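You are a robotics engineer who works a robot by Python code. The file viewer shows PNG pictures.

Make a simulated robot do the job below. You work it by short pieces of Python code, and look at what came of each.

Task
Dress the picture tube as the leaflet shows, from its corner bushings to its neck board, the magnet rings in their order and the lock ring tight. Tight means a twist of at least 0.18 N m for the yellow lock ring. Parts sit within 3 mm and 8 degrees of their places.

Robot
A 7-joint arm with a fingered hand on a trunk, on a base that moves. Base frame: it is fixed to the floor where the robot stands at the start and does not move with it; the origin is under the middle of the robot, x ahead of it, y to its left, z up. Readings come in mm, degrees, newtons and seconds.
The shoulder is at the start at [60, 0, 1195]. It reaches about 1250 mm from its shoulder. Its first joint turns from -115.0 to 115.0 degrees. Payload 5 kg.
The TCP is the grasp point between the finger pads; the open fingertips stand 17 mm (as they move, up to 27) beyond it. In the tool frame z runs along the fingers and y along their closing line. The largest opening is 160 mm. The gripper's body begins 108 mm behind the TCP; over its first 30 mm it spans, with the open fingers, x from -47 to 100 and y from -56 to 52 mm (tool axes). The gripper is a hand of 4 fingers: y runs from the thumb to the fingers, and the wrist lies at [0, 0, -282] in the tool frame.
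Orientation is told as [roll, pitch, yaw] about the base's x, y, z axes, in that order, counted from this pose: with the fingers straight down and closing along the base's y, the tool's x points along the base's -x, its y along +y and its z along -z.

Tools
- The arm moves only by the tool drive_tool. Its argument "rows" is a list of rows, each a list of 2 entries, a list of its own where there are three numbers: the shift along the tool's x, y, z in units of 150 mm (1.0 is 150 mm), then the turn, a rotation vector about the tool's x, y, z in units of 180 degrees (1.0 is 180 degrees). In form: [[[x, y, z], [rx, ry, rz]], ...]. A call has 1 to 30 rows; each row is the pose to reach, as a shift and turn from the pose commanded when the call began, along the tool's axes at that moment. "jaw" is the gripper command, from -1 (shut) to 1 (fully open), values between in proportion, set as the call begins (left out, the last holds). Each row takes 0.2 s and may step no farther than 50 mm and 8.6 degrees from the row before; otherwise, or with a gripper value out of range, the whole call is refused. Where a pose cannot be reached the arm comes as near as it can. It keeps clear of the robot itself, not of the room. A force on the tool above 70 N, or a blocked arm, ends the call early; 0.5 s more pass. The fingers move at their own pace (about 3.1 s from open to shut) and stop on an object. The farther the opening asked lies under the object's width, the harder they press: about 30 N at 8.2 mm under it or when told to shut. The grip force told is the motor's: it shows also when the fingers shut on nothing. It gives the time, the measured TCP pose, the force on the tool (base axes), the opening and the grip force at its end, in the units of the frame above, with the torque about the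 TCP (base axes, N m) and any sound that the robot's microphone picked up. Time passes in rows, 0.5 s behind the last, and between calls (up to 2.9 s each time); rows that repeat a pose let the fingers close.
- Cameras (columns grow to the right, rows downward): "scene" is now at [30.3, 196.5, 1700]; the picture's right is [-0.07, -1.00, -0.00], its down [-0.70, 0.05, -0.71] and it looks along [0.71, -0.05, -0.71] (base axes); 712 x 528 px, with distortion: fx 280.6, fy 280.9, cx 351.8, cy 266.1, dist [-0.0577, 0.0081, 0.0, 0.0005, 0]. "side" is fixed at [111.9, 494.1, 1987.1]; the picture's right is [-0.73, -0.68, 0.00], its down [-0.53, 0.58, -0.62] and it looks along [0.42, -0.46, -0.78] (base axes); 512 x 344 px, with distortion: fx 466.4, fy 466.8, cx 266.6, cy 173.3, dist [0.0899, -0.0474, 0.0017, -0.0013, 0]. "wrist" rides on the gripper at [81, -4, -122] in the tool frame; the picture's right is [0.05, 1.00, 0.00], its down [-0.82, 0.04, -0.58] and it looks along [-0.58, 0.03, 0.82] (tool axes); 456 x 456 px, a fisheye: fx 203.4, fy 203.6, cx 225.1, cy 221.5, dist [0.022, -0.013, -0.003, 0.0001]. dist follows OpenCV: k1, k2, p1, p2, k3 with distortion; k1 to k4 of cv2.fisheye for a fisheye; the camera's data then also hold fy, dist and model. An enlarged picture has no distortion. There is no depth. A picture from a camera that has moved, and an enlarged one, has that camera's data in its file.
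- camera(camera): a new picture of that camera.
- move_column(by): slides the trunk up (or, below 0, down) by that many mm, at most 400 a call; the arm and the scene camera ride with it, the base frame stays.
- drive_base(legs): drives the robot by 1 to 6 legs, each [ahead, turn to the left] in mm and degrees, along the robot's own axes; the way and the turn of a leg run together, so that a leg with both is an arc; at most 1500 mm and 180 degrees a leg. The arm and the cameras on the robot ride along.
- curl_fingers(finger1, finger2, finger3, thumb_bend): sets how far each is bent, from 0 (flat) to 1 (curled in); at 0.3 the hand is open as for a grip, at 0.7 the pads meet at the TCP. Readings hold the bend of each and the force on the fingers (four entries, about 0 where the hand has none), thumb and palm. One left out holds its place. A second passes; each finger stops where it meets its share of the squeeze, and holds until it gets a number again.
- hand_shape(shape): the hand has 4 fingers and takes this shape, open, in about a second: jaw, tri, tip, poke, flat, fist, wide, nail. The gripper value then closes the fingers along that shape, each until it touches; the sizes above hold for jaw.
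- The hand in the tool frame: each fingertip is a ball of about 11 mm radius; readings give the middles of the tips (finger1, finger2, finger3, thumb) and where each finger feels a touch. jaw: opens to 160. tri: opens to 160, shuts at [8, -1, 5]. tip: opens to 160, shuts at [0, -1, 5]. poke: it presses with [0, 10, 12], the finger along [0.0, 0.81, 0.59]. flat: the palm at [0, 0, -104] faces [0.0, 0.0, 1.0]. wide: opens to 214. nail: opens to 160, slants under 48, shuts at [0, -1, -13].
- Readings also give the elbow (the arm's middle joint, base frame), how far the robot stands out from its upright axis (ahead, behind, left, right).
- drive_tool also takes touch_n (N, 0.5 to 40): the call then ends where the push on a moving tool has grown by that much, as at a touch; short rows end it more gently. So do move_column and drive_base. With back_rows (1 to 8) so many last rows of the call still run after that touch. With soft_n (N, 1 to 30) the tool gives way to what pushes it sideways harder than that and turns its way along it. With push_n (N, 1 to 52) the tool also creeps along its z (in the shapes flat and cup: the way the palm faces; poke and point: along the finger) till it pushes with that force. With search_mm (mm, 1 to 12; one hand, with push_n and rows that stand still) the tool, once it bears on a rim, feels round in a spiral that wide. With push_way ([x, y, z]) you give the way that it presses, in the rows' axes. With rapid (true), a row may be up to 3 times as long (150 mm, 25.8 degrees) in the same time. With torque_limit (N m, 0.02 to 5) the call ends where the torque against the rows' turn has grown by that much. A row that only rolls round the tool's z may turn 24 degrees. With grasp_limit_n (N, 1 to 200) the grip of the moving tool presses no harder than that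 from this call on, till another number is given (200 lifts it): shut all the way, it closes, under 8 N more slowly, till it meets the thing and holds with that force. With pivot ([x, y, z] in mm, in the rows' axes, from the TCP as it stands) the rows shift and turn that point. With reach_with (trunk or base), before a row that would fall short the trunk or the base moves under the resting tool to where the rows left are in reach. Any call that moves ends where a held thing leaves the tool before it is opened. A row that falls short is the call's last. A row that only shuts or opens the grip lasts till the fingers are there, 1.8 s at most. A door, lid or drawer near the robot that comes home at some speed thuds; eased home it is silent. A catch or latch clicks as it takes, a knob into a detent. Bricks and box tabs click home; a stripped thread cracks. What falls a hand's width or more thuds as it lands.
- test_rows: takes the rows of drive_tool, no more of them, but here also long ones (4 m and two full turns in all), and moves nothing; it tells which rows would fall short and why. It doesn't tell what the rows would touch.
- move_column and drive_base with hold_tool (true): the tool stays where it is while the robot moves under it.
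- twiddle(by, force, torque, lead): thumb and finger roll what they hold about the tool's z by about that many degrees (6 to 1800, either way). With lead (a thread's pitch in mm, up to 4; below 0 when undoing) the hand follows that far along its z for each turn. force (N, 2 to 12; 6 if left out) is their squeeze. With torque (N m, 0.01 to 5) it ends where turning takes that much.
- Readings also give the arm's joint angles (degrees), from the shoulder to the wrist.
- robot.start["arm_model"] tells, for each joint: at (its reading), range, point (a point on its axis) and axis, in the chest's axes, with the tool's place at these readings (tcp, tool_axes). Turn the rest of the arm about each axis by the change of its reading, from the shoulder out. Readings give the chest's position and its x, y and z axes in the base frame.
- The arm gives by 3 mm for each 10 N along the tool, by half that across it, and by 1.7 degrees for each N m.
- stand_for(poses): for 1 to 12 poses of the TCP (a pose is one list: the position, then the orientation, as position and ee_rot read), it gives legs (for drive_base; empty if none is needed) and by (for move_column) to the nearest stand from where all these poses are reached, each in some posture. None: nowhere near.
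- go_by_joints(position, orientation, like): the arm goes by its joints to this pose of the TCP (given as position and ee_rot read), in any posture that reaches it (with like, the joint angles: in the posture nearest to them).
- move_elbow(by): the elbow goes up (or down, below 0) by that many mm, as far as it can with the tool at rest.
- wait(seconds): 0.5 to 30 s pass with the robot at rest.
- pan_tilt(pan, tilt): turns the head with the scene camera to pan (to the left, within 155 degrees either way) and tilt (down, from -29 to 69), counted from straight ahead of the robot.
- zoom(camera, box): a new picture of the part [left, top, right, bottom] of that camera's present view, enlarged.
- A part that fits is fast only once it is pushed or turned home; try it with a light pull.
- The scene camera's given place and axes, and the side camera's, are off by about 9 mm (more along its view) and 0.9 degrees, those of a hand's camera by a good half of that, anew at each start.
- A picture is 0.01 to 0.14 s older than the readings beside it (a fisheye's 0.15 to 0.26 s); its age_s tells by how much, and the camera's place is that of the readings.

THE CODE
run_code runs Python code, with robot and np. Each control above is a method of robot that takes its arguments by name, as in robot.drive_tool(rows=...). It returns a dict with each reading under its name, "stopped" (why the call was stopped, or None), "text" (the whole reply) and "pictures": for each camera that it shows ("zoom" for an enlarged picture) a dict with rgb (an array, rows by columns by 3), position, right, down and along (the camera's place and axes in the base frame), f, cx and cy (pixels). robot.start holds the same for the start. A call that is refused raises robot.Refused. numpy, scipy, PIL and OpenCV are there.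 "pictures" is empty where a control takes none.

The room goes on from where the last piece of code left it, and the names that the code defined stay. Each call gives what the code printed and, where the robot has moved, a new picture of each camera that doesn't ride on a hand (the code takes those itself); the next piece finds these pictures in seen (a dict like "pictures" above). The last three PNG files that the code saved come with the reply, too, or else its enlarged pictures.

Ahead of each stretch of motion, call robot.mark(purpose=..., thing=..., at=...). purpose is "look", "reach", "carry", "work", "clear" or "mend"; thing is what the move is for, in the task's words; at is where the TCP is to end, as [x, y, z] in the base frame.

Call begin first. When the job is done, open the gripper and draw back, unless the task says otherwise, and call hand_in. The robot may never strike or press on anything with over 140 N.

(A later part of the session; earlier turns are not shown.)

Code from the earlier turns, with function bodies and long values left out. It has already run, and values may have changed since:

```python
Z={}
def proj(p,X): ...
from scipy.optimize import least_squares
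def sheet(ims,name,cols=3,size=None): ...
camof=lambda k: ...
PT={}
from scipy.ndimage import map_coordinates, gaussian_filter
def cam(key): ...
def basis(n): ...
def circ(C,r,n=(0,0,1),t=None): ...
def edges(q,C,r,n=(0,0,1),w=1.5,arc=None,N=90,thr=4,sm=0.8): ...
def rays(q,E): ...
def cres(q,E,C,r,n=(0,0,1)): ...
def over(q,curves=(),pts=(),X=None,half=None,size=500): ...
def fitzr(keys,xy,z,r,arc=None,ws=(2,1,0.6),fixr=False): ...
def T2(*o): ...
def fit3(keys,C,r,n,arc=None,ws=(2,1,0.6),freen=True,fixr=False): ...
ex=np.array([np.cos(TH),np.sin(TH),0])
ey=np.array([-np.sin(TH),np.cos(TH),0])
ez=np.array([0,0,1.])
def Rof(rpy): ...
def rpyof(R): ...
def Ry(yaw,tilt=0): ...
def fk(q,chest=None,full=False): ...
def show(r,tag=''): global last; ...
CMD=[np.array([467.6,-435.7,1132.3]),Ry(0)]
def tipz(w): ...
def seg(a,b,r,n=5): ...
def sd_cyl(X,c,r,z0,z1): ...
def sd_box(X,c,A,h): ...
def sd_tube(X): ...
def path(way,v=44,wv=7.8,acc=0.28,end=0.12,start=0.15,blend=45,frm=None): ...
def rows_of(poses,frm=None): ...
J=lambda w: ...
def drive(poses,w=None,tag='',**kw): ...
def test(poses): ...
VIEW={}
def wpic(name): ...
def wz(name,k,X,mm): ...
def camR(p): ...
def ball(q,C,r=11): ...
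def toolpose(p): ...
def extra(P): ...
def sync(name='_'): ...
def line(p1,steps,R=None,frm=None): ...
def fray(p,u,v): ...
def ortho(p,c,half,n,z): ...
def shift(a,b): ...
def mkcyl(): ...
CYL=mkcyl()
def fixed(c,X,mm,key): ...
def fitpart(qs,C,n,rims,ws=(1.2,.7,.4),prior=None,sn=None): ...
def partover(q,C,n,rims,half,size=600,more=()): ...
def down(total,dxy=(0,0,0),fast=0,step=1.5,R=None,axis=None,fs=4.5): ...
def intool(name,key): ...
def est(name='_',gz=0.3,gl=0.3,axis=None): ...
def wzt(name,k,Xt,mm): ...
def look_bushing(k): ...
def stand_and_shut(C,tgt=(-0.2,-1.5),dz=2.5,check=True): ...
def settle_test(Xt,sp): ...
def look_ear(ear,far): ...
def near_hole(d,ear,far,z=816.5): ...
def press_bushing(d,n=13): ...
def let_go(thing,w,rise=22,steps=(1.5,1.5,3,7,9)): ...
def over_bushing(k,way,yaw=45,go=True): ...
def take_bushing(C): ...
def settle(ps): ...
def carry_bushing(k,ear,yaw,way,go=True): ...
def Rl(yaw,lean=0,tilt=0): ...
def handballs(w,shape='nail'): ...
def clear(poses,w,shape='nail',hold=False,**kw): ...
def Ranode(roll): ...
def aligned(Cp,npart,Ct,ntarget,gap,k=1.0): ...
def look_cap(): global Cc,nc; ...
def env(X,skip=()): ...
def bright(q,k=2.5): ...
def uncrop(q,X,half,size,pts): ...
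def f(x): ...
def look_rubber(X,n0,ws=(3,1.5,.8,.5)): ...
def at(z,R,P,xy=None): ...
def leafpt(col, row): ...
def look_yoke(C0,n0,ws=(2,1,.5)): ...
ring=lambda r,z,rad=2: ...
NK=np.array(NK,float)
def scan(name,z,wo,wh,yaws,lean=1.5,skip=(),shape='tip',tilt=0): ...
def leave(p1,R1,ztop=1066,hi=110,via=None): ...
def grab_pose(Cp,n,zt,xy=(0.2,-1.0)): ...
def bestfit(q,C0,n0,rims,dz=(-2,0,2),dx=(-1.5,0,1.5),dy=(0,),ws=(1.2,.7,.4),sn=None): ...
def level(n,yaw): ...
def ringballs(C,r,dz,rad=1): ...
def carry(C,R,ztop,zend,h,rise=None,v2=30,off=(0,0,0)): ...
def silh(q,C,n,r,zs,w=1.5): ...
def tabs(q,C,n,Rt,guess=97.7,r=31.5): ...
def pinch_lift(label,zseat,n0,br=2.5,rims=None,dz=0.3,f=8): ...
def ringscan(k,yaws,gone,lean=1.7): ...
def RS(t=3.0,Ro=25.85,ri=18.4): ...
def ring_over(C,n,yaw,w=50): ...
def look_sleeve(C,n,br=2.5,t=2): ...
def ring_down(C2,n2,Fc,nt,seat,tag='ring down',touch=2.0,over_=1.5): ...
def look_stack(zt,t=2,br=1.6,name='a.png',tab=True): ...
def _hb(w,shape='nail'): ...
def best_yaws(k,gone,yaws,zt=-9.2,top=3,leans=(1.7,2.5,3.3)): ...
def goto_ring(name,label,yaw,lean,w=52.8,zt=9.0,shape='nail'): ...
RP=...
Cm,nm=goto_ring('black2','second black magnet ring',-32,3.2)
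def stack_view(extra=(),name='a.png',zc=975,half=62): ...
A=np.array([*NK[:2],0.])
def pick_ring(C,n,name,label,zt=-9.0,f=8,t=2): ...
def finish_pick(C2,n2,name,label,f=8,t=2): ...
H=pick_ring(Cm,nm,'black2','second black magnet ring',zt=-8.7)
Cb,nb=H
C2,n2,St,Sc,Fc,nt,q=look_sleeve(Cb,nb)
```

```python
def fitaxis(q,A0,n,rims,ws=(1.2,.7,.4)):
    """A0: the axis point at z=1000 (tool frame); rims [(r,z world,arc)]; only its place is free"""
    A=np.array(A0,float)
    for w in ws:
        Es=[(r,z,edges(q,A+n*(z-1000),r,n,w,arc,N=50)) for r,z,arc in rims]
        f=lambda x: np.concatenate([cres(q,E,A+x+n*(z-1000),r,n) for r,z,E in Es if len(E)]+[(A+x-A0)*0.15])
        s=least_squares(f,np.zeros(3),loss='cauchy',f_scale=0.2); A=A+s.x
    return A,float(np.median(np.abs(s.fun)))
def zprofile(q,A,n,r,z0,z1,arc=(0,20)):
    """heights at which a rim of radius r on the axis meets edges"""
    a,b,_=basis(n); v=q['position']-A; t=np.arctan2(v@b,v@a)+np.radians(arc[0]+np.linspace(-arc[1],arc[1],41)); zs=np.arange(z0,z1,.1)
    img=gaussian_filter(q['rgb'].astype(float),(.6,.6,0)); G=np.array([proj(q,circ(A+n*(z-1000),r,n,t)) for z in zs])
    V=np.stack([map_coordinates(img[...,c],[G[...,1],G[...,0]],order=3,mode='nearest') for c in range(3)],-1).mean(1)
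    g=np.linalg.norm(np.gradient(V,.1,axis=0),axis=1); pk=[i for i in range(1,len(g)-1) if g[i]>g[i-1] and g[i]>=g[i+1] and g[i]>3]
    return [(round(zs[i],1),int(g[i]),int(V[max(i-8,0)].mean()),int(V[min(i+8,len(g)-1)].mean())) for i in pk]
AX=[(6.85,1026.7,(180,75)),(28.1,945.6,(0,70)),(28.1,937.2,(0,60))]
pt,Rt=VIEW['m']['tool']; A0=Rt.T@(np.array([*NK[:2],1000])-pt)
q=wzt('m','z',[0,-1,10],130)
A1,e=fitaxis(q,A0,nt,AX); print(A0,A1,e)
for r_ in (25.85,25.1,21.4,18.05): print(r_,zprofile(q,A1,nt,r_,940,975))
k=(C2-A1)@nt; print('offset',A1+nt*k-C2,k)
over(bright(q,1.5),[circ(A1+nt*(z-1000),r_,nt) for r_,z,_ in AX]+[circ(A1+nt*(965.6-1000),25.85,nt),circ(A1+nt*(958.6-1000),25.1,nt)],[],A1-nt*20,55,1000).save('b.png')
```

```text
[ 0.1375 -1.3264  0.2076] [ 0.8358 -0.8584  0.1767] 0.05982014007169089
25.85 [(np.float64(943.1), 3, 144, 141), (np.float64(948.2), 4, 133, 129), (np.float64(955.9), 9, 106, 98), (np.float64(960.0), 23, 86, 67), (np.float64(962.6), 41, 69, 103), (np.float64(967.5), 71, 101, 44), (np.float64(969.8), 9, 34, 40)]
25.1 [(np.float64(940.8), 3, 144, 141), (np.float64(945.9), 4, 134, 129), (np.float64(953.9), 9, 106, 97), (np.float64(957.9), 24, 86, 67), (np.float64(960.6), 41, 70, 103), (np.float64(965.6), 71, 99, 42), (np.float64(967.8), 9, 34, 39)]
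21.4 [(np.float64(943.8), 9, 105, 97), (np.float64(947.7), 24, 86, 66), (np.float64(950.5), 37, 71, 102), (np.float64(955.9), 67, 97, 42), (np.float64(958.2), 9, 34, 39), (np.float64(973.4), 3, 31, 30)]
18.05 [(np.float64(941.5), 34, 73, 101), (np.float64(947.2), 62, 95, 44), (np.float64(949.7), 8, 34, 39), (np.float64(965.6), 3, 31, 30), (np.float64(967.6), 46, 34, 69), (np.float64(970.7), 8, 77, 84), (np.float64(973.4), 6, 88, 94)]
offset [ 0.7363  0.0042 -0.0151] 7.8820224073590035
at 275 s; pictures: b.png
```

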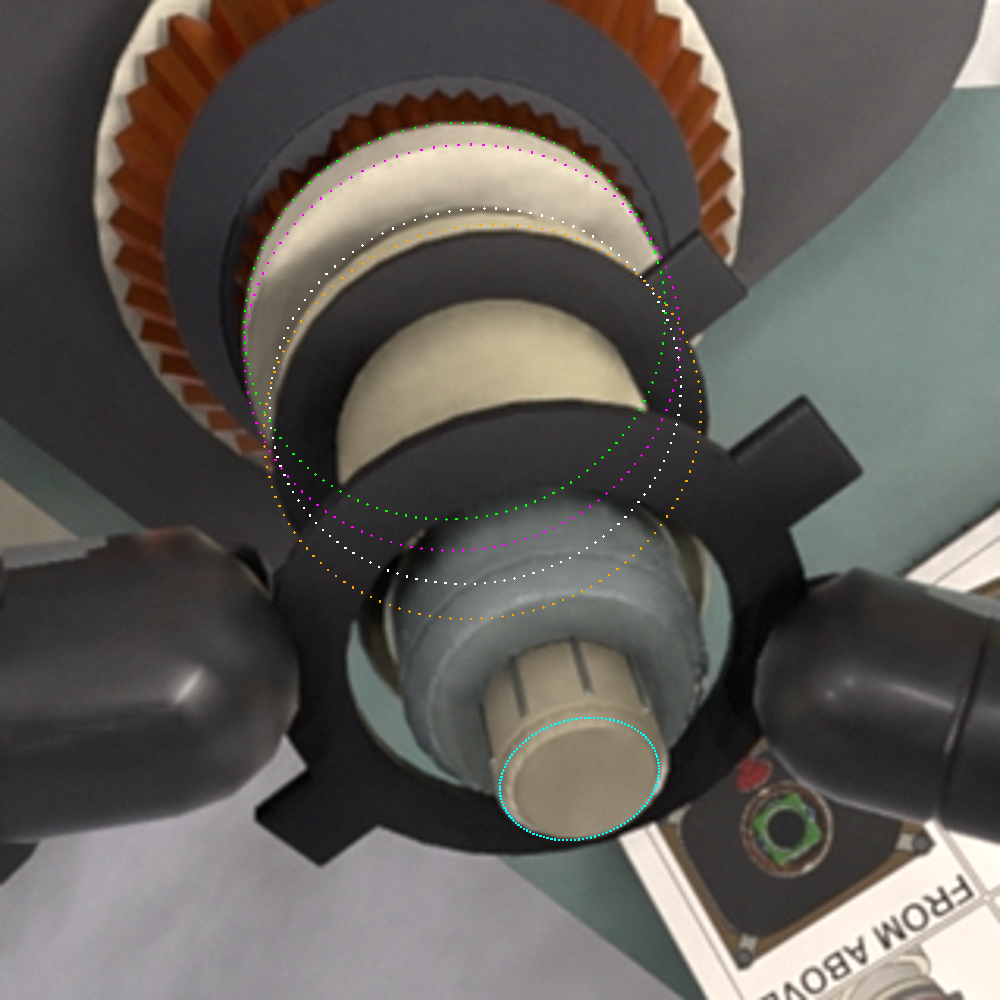

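```python
STOP=1002.0
Fc=A1+nt*(STOP-1000)+np.array([-0.3,0,0])
r=ring_down(C2,n2,Fc,nt,968.2-STOP)
def check_seat(C2,n2,t=2):
    pt,Rt=VIEW['m']['tool']; nt=Rt.T@ez; q=wzt('m','z',[0,-1,-10],110)
    C3,n3=bestfit(q,C2,n2,[(25.85,0,(0,25)),(25.85,0,(-55,12)),(25.85,0,(62,8)),(18.2,0,(0,60))],dz=(-2,-1,0,1),dx=(0,),ws=(.7,.4,.3),sn=1); print('ring top world',(pt+Rt@C3).round(1),'tabs',tabs(q,C3,n3,Rt))
    partover(bright(q,1.8),C3,n3,RS(t)[:3],52,900).save('b.png')
    fixed('side',[*NK[:2],970],110,'d_st'); fixed('scene',[*NK[:2],970],110,'s_st'); sheet([bright(Z['d_st'],1.6),bright(Z['s_st'],1.6)],'a.png',size=750)
check_seat(C2,n2)
```

```text
ring down t 278.1 pos [687.7, -304.8, 962.3] rot [8.3, -0.5, -34.1] F [0.6, 0.0, 0.7] T [0.02, -0.01, 0.03] w 40.5 gf 5.0 ff [0.0, 10.0, 0.1, 0.0, 5.1, 0.1] stop stopped in row 14: the force on the tool changed by as much as was asked; the commanded pose now lies on the row's line, as far along as the tool got
    touch: [-, [1.3, 25.2, -3.0], -, [-1.5, -24.8, -10.5]]
    joints allow a turn about the tool's z of: [300.0, -130.0]
    stopped in row 14: the force on the tool changed by as much as was asked; the commanded pose now lies on the row's line, as far along as the tool got
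   read-cmd [0.1 1.3 3.1] [ 0.1  -0.01 -0.19] tips [0.8, 30.1, -11.4] [0.0, -34.1, -13.7] q [48.6, 42.3, 26.7, 98.7, -14.1, 41.6, -73.8] chest [0.8, -0.8, 1194.0]
   meas [ 687.81 -306.18  961.48] meas-cmd [ 0.24 -0.03  2.32] [ 0.13 -0.15 -0.15] -> cmd [ 687.64 -306.16  961.48]
went 38.9 of 39.7
fit [ 1.37  0.19 -8.22] [-0.109  0.125 -0.986] res 0.055 found 0.73
ring top world [ 685.9 -306.2  969.6] tabs [ 99.2 102.5]
at 278 s; pictures: scene, side, b.png, a.png
```

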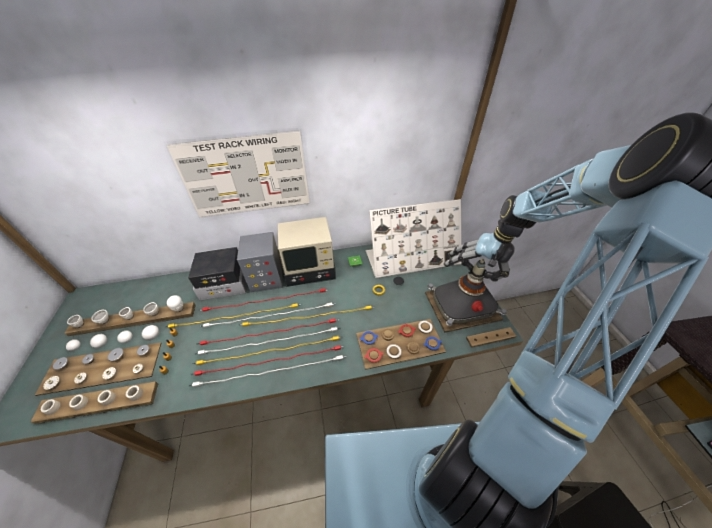

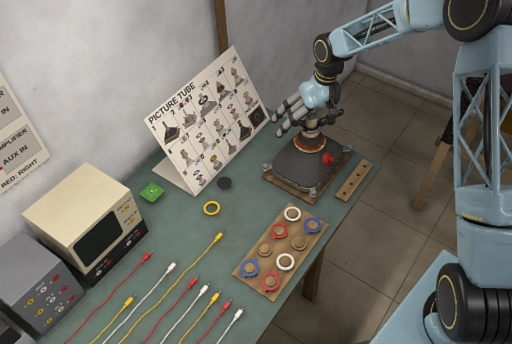

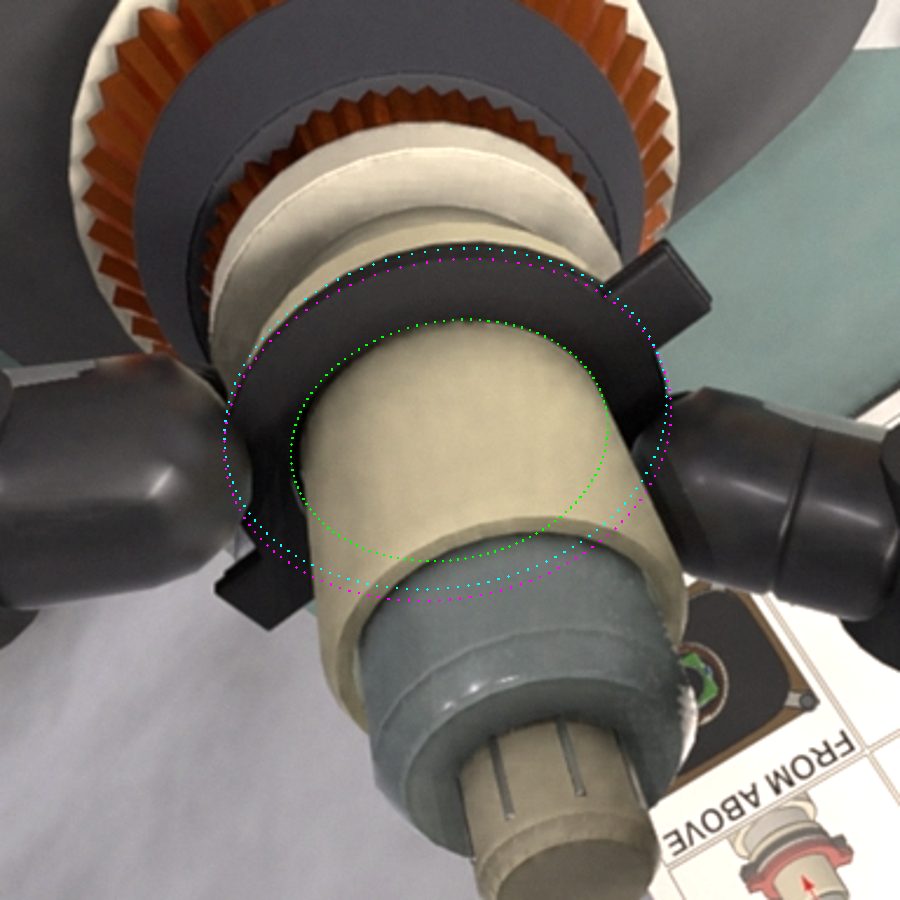

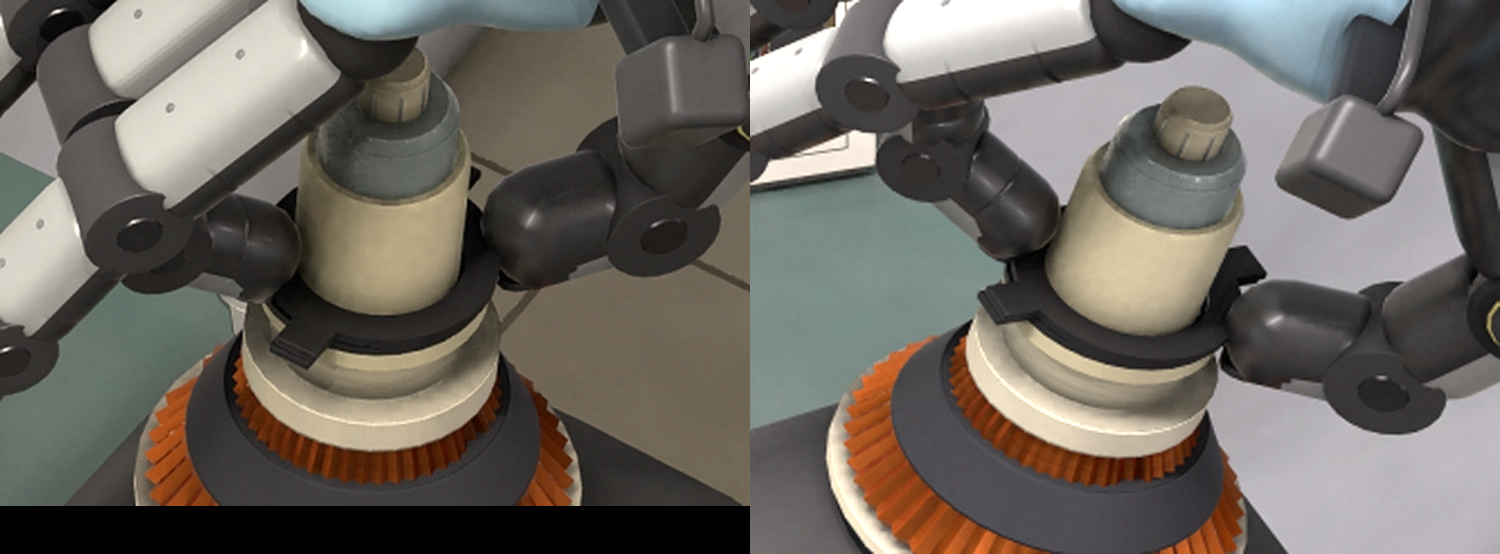

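```python
def let_go(thing,w,rise=22):
    robot.mark(purpose='clear',thing=thing,at=(CMD[0]+[0,0,rise]).round().tolist())
    return drive([(CMD[0].copy(),CMD[1])]+line(CMD[0]+[0,0,rise],[1.5,4,8,8]),w=w,tag='let go',grasp_limit_n=30)
r=let_go('second black magnet ring',58)
fixed('side',[*NK[:2],970],110,'d_st'); fixed('scene',[*NK[:2],970],110,'s_st'); sheet([bright(Z['d_st'],1.6),bright(Z['s_st'],1.6)],'a.png',size=750)
est('m'); CYL['seat_rings']=(NK,25.9,963,969)
def goto_ring(name,label,yaw,lean,w=52.0,zt=9.0,shape='nail',t=2):
    R=Rl(yaw,lean); W=PT[name]+[-1.1,-0.5,0]; p=W-R@np.array([0,-0.3,-9.2])+[0,0,9.2+zt]
    way=leave(p,R,ztop=1052); ps=settle(path(way,start=0.3,end=0.1)); c=clear(path(way,v=6,wv=2)[3:],50,shape,n=3); print(len(ps),c)
    assert c[0][0]>4
    tx=robot.test_rows(rows=rows_of(ps[:30]))['text']; assert tx.startswith('every row'),tx
    robot.mark(purpose='reach',thing=label,at=(p-[0,0,9.2+zt]).round().tolist())
    r=drive(ps,w=w,tag='to '+name)
    pt,Rt=est('m'); Ct=Rt.T@(W-pt); nt=Rt.T@ez; q=wzt('m','z',Ct,110)
    C,n=bestfit(q,Ct,nt,RPt(t),dy=(-1.5,0,1.5),dz=(-1,1),sn=.5); print('exp',Ct.round(2),'world',(pt+Rt@C).round(1),'tabs',tabs(q,C,n,Rt))
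    partover(q,C,n,RPt(t),54,900).save('b.png'); return C,n,q
def RPt(t): return [(25.85,0,(180,28)),(18.4,0,(0,100)),(25.85,0,(130,14)),(25.85,0,(-130,14))]+([(25.85,-t,(0,28)),(25.85,-t,(-50,14)),(25.85,-t,(50,14))] if t else [(18.4,0,(180,60))])
Cm,nm,q=goto_ring('white1','first white spacer ring',-40,1.7,t=0)
print(zprofile(q,Cm,nm,25.85,990,1003))
```

```text
let go t 280.5 pos [687.3, -305.8, 985.8] rot [8.3, -0.6, -34.1] F [-0.1, 0.0, 0.5] T [0.0, 0.03, -0.02] w 58.3 gf 0.1 ff [0.0, 0.1, 0.0, 0.0, 0.0, 0.0] stop None
    joints allow a turn about the tool's z of: [300.0, -130.0]
   read-cmd [-0.3  0.4  2.3] [ 0.02 -0.06 -0.15] tips [0.5, 40.6, -3.8] [-0.4, -42.2, -7.0] q [49.0, 40.5, 27.4, 98.5, -13.3, 43.4, -74.1] chest [0.6, -0.6, 1194.0]
   meas [ 687.21 -306.25  984.41] meas-cmd [-0.43 -0.09  0.92] [ 0.03 -0.12 -0.17] -> cmd [ 687.51 -306.19  983.76]
16 [(8.0, 'pinch', 'neck', 0), (9.5, 'pinch', 'seat_sleeve', 0), (13.5, 'pinch', 'white1', 75)]
to white1 t 283.8 pos [593.1, -124.0, 787.5] rot [1.6, 0.1, -40.0] F [0.1, 0.2, -0.5] T [0.01, 0.05, -0.01] w 51.5 gf 0.1 ff [0.0, 0.0, 0.0, 0.0, 0.1, 0.0] stop None
    joints allow a turn about the tool's z of: [300.0, -170.0]
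   read-cmd [-0.4  0.6  0.2] [-0.01  0.14  0.  ] tips [0.1, 35.9, -9.6] [-0.1, -39.3, -11.1] q [22.4, 47.2, 9.9, 119.6, -23.9, 14.3, -42.5] chest [0.9, -0.7, 1194.0]
   meas [ 593.19 -124.82  786.95] meas-cmd [-0.3  -0.19 -0.33] [0.02 0.12 0.04] -> cmd [ 593.4  -124.69  787.18]
fit [-0.39  0.44  8.94] [ 0.001  0.03  -1.   ] res 0.022 found 1.00
exp [-0.09 -0.61  8.78] world [ 594.  -124.5  778.1] tabs [107.5  94. ]
[(np.float64(990.7), 7, 57, 51), (np.float64(993.8), 6, 45, 40), (np.float64(996.2), 18, 38, 34), (np.float64(997.6), 79, 30, 81), (np.float64(1000.0), 80, 83, 135)]
at 284 s; pictures: scene, side, a.png, b.png
```

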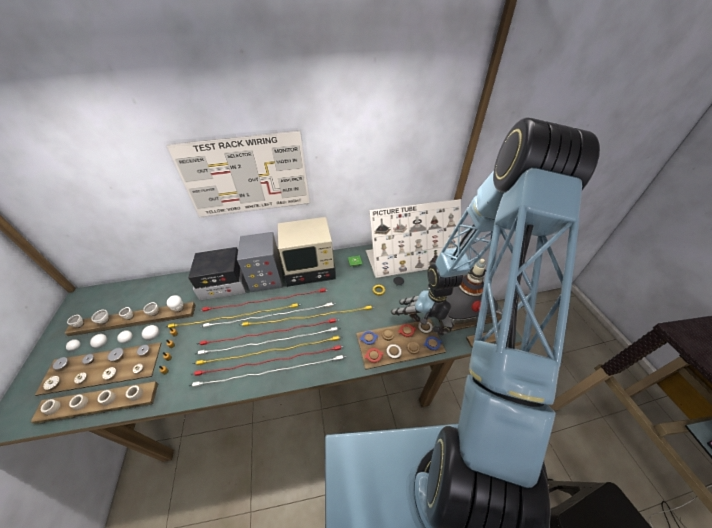

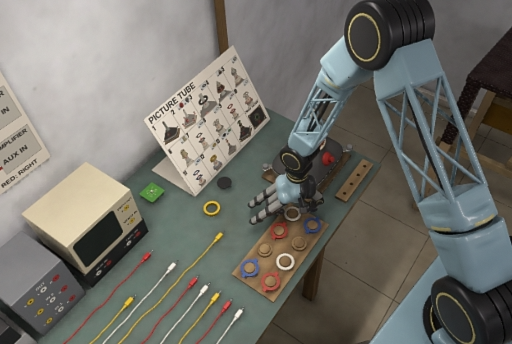

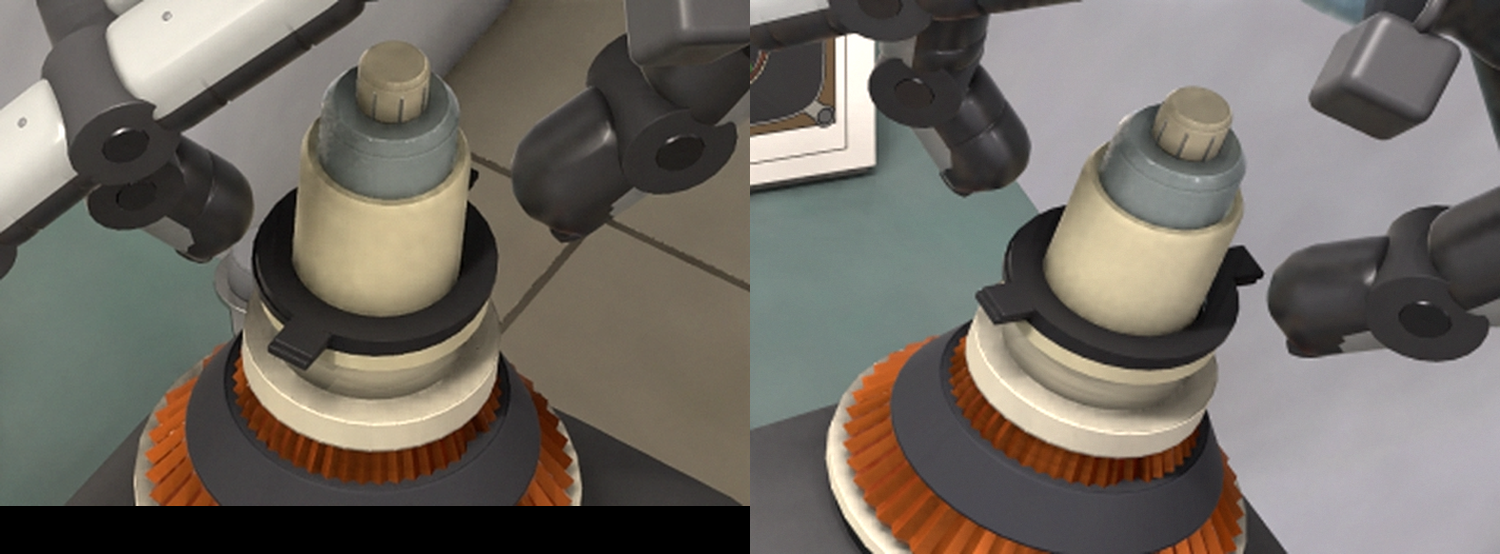

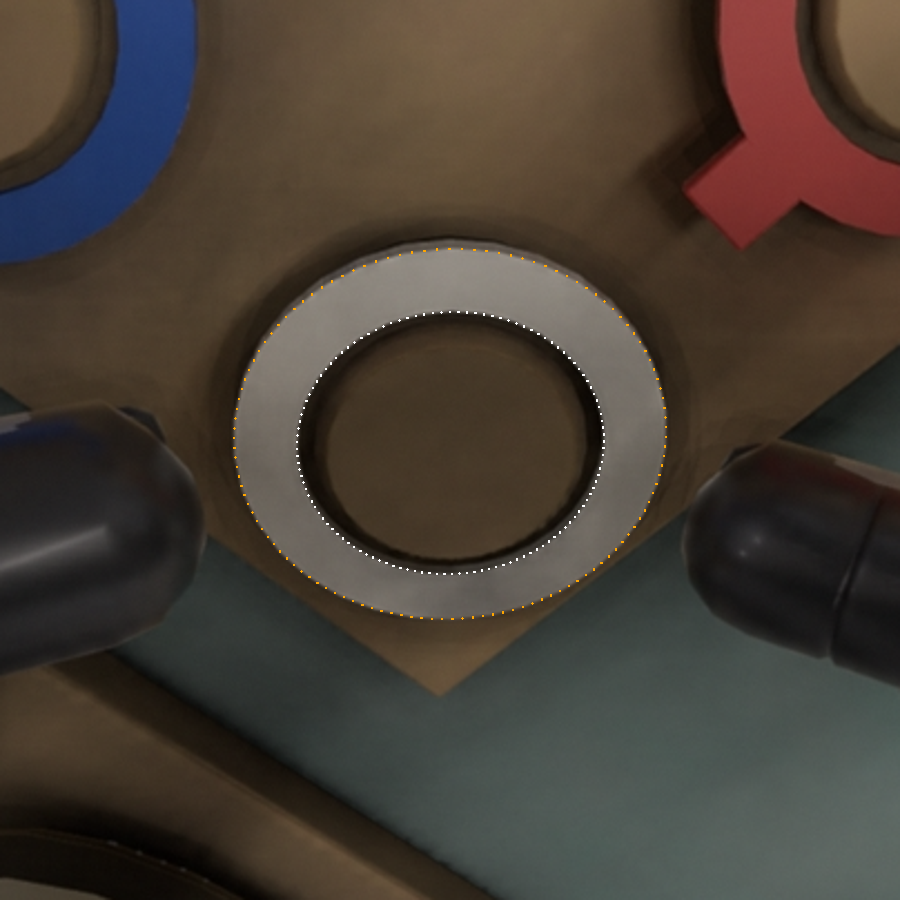

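```python
T=2.4; RP=RPt(T)
def pick_ring(C,n,name,label,zt=-9.6,f=8,t=T):
    d=grab_pose(C,n,zt,(0.0,-0.55))
    p0=CMD[0].copy(); ss=np.cumsum([4,5,4.5,2.8,1.5,.8]); ss=ss/ss[-1]
    r=drive([(p0+np.array([*(d[:2]*min(1,.6*(i+1))),d[2]*s]),CMD[1]) for i,s in enumerate(ss)],tag='down to ring',touch_n=2)
    pt,Rt=est('m',gz=1 if r['stopped'] else .3)
    q=wzt('m','z',[0,-1,-8],100); C2,n2=bestfit(q,[0,-0.5,zt],n,RP,dy=(-1,1),dz=(-1,0,1,2),sn=.5)
    partover(bright(q,1.5),C2,n2,RP,48,900).save('a.png')
    if not(-11.5<C2[2]<-7.3 and abs(C2[0])<1.6 and np.degrees(np.arccos(n2@n))<2): print('NOT PINCHED'); return None
    return finish_pick(C2,n2,name,label,f,t)
H=pick_ring(Cm,nm,'white1','first white spacer ring')
```

```text
down to ring t 285.2 pos [595.0, -123.8, 769.6] rot [1.6, 0.1, -40.0] F [0.3, 0.4, 0.5] T [-0.01, 0.0, 0.01] w 51.5 gf 0.1 ff [0.0, 0.0, 0.0, 0.0, 0.4, 0.0] stop None
    touch: [-, -, -, [-4.4, -31.8, 3.0]]
    joints allow a turn about the tool's z of: [300.0, -170.0]
   read-cmd [ 0.3 -0.   0.9] [-0.02  0.12 -0.01] tips [0.1, 35.9, -9.6] [0.1, -37.3, -10.3] q [21.5, 49.2, 9.0, 118.8, -24.2, 12.9, -42.0] chest [0.7, -0.7, 1194.0]
   meas [ 594.9  -124.42  769.17] meas-cmd [ 0.23 -0.66  0.5 ] [-0.02  0.11  0.02] -> cmd [ 594.74 -123.96  768.83]
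fit [ 0.11 -0.96 -8.31] [ 0.003  0.029 -1.   ] res 0.026 found 0.95
pinch t 286.3 pos [595.0, -123.9, 769.5] rot [1.6, 0.1, -40.0] F [-0.2, 0.0, 2.0] T [0.02, 0.0, 0.04] w 46.1 gf 8.3 ff [0.0, 5.9, 0.0, 0.0, 6.6, 0.0] stop None
    mean force: [-0.14, -0.16, 0.43]
    touch: [-, [0.9, 25.2, -7.8], -, [-0.1, -24.8, -12.3]]
    joints allow a turn about the tool's z of: [300.0, -170.0]
   read-cmd [0.3 0.1 0.7] [-0.01  0.1  -0.01] tips [-0.2, 32.3, -12.3] [0.6, -34.6, -12.8] q [21.5, 49.2, 9.0, 118.8, -24.2, 12.9, -42.0] chest [0.8, -0.7, 1194.0]
lift t 288.0 pos [593.9, -122.3, 796.2] rot [1.6, 0.1, -40.0] F [-0.7, -0.4, 0.2] T [0.0, 0.02, -0.02] w 39.7 gf 8.0 ff [0.0, 12.9, 0.1, 0.0, 6.9, 0.0] stop None
    touch: [-, [0.5, 26.9, -2.2], -, [-0.1, -22.8, -11.6]]
    joints allow a turn about the tool's z of: [300.0, -170.0]
   read-cmd [-0.8  1.7  1.4] [-0.01  0.1  -0.01] tips [-0.5, 30.7, -11.1] [0.2, -33.6, -13.4] q [22.6, 46.4, 10.4, 119.7, -23.7, 15.0, -42.5] chest [0.9, -0.7, 1194.0]
   meas [ 593.89 -122.75  794.68] meas-cmd [-0.85  1.21 -0.14] [ 0.03  0.13 -0.  ] -> cmd [ 594.49 -123.59  794.78]
fit [  1.58   1.07 -10.27] [ 0.024  0.178 -0.984] res 0.072 found 0.67
tabs [108.2  88. ]
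at 288 s; pictures: scene, side, a.png, b.png
```

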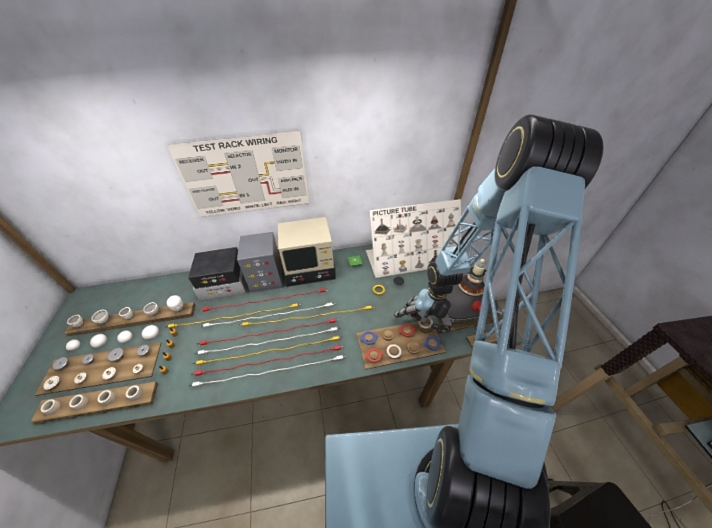

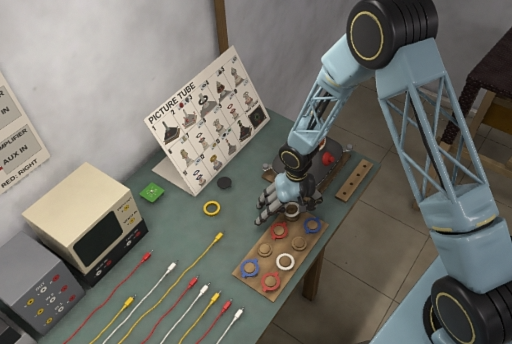

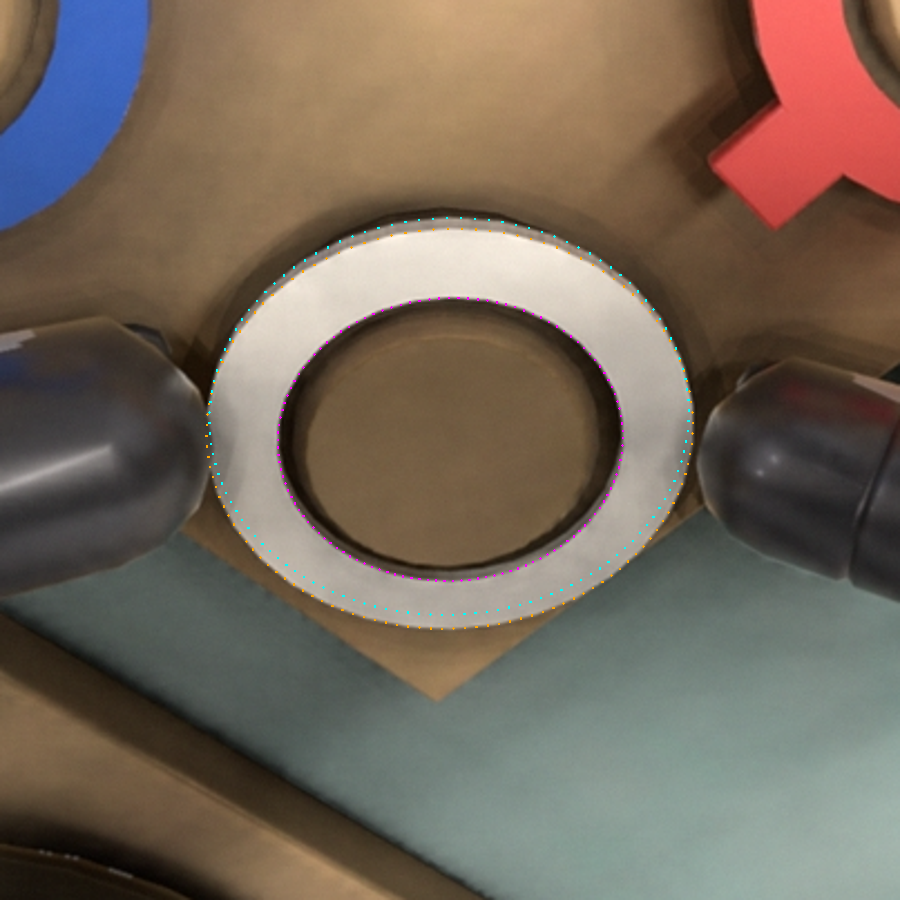

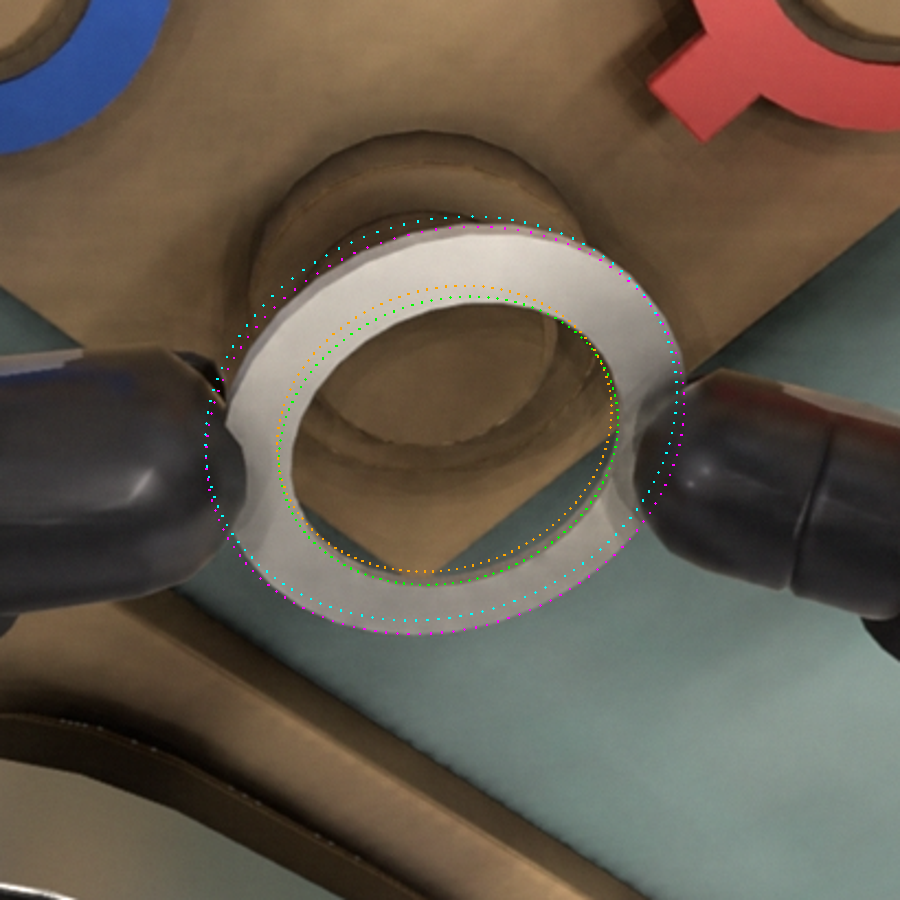

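```python
def fit_held(q,t=T):
    best=None
    for C0,n0 in (([0,2,-7.8],[0,.18,-1]),([0,1,-8.5],[0,.15,-1]),([0,0,-11],[0,.08,-1]),([0,0,-5],[0,.03,-1])):
        for dx in (-.8,.8):
          for dz in (-1,1):
            C,n,e=fitpart([q],np.array(C0)+[dx,0,dz],n0,RS(t),ws=(1.2,.7,.4,.3))
            m=sum(len(edges(q,C+n*d_,r_,n,.4,arc,N=50)) for r_,d_,arc in RS(t))/(50*len(RS(t))); s=e/max(m,.05)**4
            if best is None or s<best[0]: best=(s,C,n,e,m)
    _,C,n,e,m=best; print('held',C.round(2),n.round(3),'res %.3f found %.2f'%(e,m)); partover(bright(q,1.3),C,n,RS(t)[:4],48,900).save('a.png'); return C,n,m
Cb,nb,m=fit_held(intool('m','wm_z'))
def look_sleeve(C,n,t=T,tab=True):
    pt,Rt=est('m'); nt=Rt.T@ez
    q=wzt('m','z',[0,-1,10],130)
    C2,n2=bestfit(q,C,n,[r_ for r_ in RS(t) if abs(r_[2][0])<100]+[(25.85,0,(130,14)),(25.85,0,(-130,14))],dz=(-.7,0,.7),dx=(0,),ws=(.7,.4,.3),sn=1.5)
    A0=Rt.T@(np.array([*NK[:2],1000])-pt); A1,e=fitaxis(q,A0,nt,AX,ws=(1.5,1,.6,.4))
    for nm_,Y in (('pose',A0),('picture',A1)): k=(C2-Y)@nt; print(nm_,'offset',(Y+nt*k-C2).round(2),'ring top z',round(1000+k,1))
    print('res',round(e,3),'tabs',tabs(q,C2,n2,Rt) if tab else '','tilt',np.degrees(np.arccos(n2@nt)).round(1))
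    print('stack',[(float(a),b) for a,b,_,_ in zprofile(q,A1,nt,18.05,962,995) if b>12])
    over(bright(q,1.5),[circ(A1+nt*(z-1000),r_,nt) for r_,z,_ in AX]+[circ(C2,25.85,n2),circ(C2,18.4,n2)],[],A1-nt*12,56,900).save('b.png')
    return C2,n2,A1+nt*(STOP-1000)+np.array([-0.3,0,0]),nt
assert m>0.8
r=ring_over(Cb,nb,-40,w=42)
C2,n2,Fc,nt=look_sleeve(Cb,nb,tab=False)
```

```text
held [ 0.63  2.17 -9.51] [ 0.009  0.225 -0.974] res 0.030 found 0.83
19 [(1.8, 'held', 'seat_sleeve', 73), (3.1, 'pinch', 'neck', 73), (3.2, 'held', 'neck', 70), (6.7, 'pinch', 'seat_sleeve', 73), (8.9, 'pinch', 'spigot', 70), (10.3, 'held', 'spigot', 68)]
Traceback (most recent call last):
  File "code145", line 22, in <module>
    r=ring_over(Cb,nb,-40,w=42)
  File "code133", line 8, in ring_over
    assert c[0][0]>2.5 and min([x[0] for x in c if x[2] not in('neck','seat_sleeve')]+[9])>6
           ^^^^^^^^^^^^^^^^^^^^^^^^^^^^^^^^^^^^^^^^^^^^^^^^^^^^^^^^^^^^^^^^^^^^^^^^^^^^^^^^^
AssertionError
at 288 s; pictures: a.png
```

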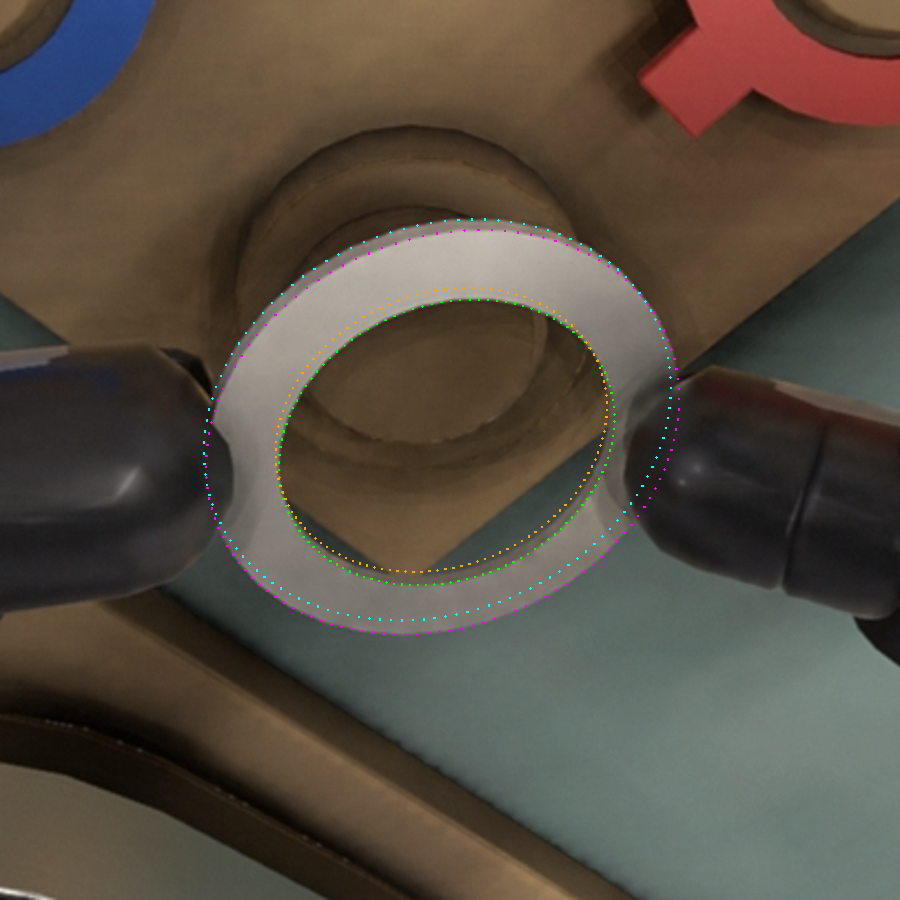

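```python
r=show(robot.wait(seconds=1.5),'wait')
pt,Rt=est('m',gz=0,gl=0); q=wzt('m','z',[0,-1,-8],100)
C_,n_=bestfit(q,Cb,nb,RS(T),dy=(-1,0,1),dz=(-1,0,1),ws=(1.2,.7,.4,.3)); partover(bright(q,1.3),C_,n_,RS(T)[:4],48,900).save('a.png')
```

```text
wait t 289.5 pos [593.9, -122.3, 796.2] rot [1.6, 0.1, -40.0] F [0.5, 0.6, -0.2] T [0.02, 0.05, 0.01] w 39.7 gf 8.0 ff [0.0, 12.9, 0.1, 0.1, 7.0, 0.1] stop None
    mean force: [-0.16, -0.08, -0.23]
    touch: [-, [0.5, 27.0, -2.1], -, [0.0, -24.0, -12.1]]
   meas [ 593.9  -122.8   794.69] meas-cmd [-0.59  0.79 -0.09] [ 0.02  0.1  -0.  ] -> cmd [ 594.49 -123.59  794.78]
fit [ 0.69  2.41 -9.43] [ 0.007  0.224 -0.975] res 0.034 found 0.85
at 290 s; pictures: scene, side, a.png
```

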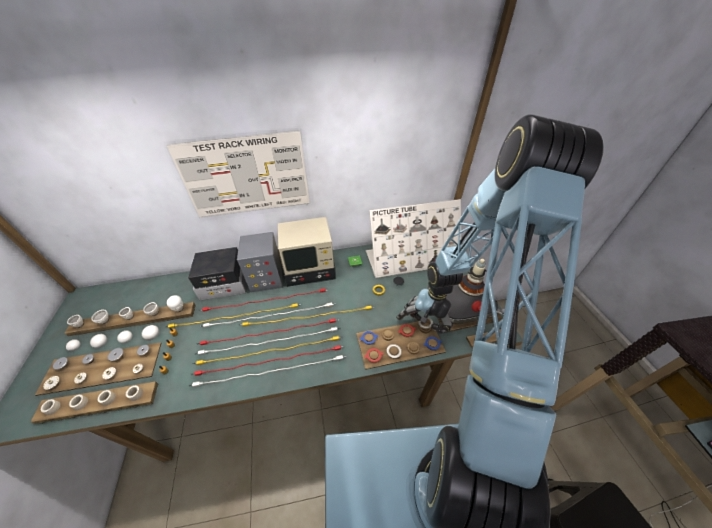

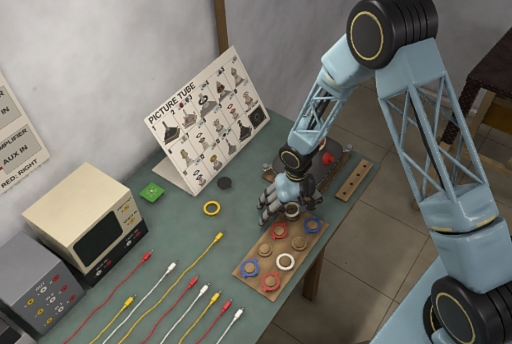

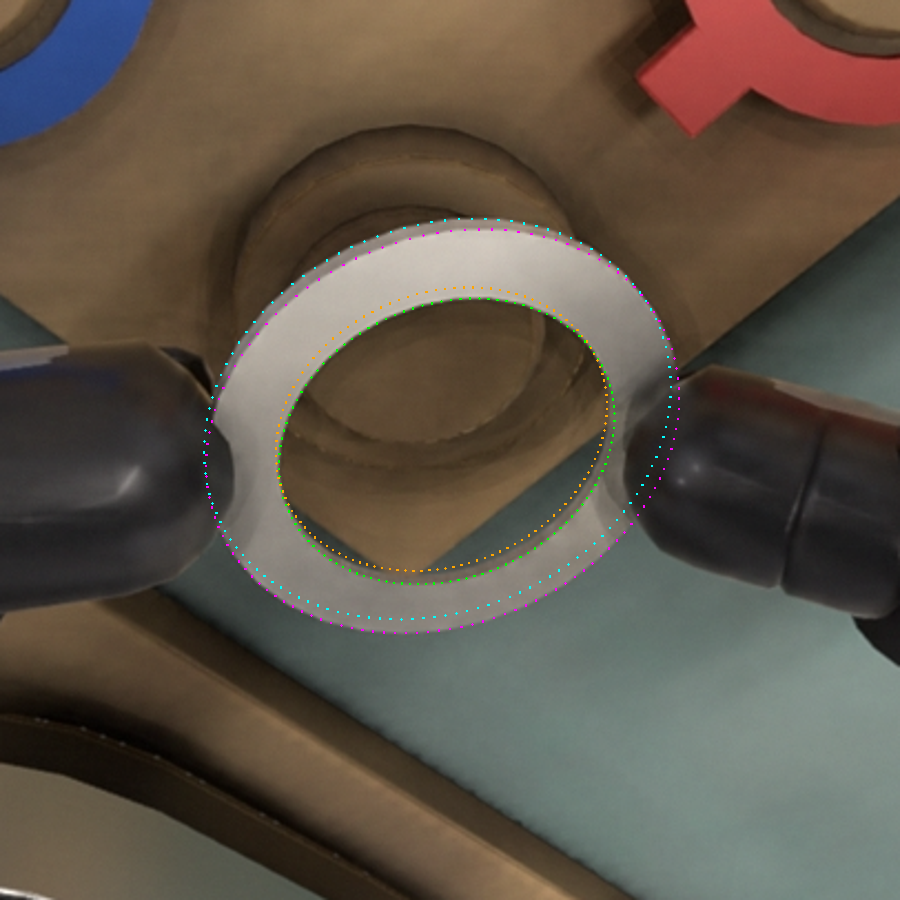

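```python
Cb,nb=(Cb+C_)/2,(nb+n_)/2
def ring_over(C,n,yaw,w=42,zend=1010):
    Rk=level(n,yaw); ps,fine=carry(C,Rk,1052,zend,2,rise=120,v2=24)
    held=[[*x,1.2] for r_ in(19.6,24.7) for x in circ(C-n*1.2,r_,n)[::5]]
    c=clear(fine[2:],w,'nail',held=held,n=6); print(len(ps),c)
    assert c[0][0]>2 and min([x[0] for x in c if x[2] not in('neck','seat_sleeve')]+[9])>6
    t=robot.test_rows(rows=rows_of(ps[:30]))['text']; assert t.startswith('every row'),t
    return drive(ps,tag='ring over sleeve')
r=ring_over(Cb,nb,-40)
C2,n2,Fc,nt=look_sleeve(Cb,nb,tab=False)
```

```text
19 [(3.4, 'pinch', 'neck', 73), (3.9, 'held', 'neck', 71), (6.7, 'held', 'seat_sleeve', 73), (7.1, 'pinch', 'seat_sleeve', 73), (8.8, 'pinch', 'spigot', 70), (11.0, 'held', 'spigot', 68)]
ring over sleeve t 293.4 pos [687.9, -307.4, 1000.2] rot [12.6, 0.4, -40.1] F [0.0, -0.1, -0.1] T [0.01, 0.03, 0.04] w 39.5 gf 7.8 ff [0.0, 15.3, 0.1, 0.0, 6.7, 0.0] stop None
    touch: [-, [0.2, 26.8, -2.8], -, [0.3, -22.4, -12.1]]
    joints allow a turn about the tool's z of: [290.0, -140.0]
   read-cmd [ 0.2 -0.2 -0. ] [-0.25  0.13 -0.15] tips [-0.5, 30.7, -11.1] [0.2, -32.3, -14.0] q [53.9, 40.6, 31.9, 98.4, -11.1, 43.9, -70.9] chest [0.8, -0.8, 1194.0]
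   meas [ 687.57 -308.26  999.62] meas-cmd [-0.1  -1.01 -0.63] [-0.24  0.12 -0.1 ] -> cmd [ 687.64 -307.55 1000.06]
fit [ 0.59  2.57 -9.37] [ 0.008  0.224 -0.975] res 0.037 found 0.80
pose offset [0.43 0.21 0.05] ring top z 1009.5
picture offset [ 1.06 -0.97 -0.21] ring top z 1010.1
res 0.073 tabs  tilt 0.3
stack [(969.8, 17), (972.1, 15)]
at 293 s; pictures: scene, side, b.png
```

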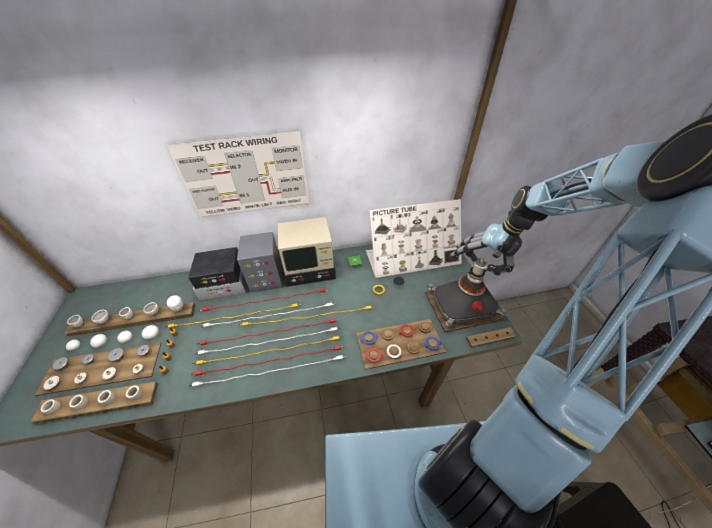

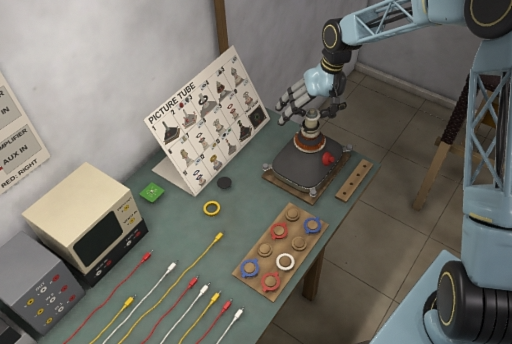

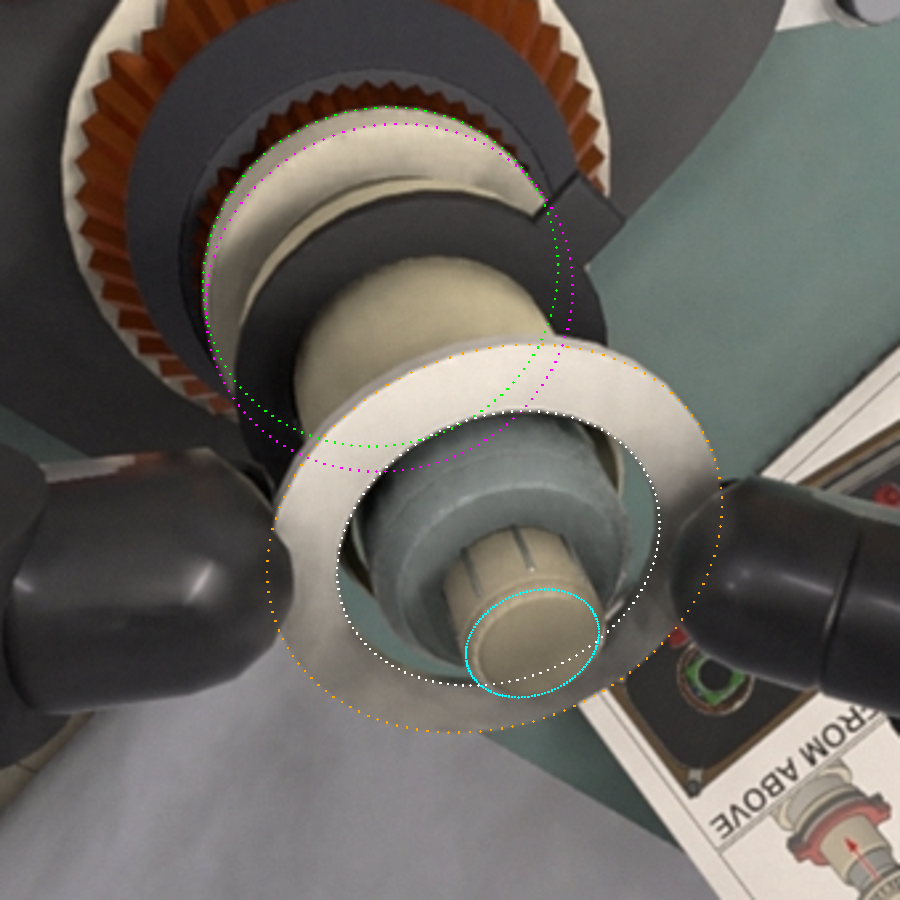

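```python
Fc=Fc+np.array([-0.1,0.5,0.11])
r=ring_down(C2,n2,Fc,nt,971.4-STOP)
def views(z=972,mm=110,name='a.png'):
    fixed('side',[*NK[:2],z],mm,'d_st'); fixed('scene',[*NK[:2],z],mm,'s_st'); sheet([bright(Z['d_st'],1.5),bright(Z['s_st'],1.5)],name,size=750)
views()
```

```text
ring down t 295.9 pos [687.3, -306.5, 971.8] rot [13.3, 0.4, -40.0] F [0.2, -0.3, 0.5] T [-0.01, 0.0, 0.02] w 39.7 gf 7.8 ff [0.0, 15.4, 0.1, 0.0, 8.0, 0.1] stop stopped in row 10: the force on the tool changed by as much as was asked; the commanded pose now lies on the row's line, as far along as the tool got
    touch: [-, [-0.2, 27.1, -1.6], -, [-0.1, -23.0, -11.0]]
    joints allow a turn about the tool's z of: [290.0, -140.0]
    stopped in row 10: the force on the tool changed by as much as was asked; the commanded pose now lies on the row's line, as far along as the tool got
   read-cmd [ 0.4  0.9 11.8] [ 0.07 -0.16 -0.04] tips [-0.5, 30.7, -11.1] [0.1, -31.7, -15.9] q [53.8, 42.7, 31.3, 99.2, -11.6, 41.0, -71.3] chest [0.8, -0.8, 1193.9]
   meas [ 687.46 -307.34  970.59] meas-cmd [ 0.6   0.1  10.64] [ 0.07 -0.15 -0.01] -> cmd [ 687.04 -307.42  970.59]
went 29.5 of 38.7
at 296 s; pictures: scene, side, a.png
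```

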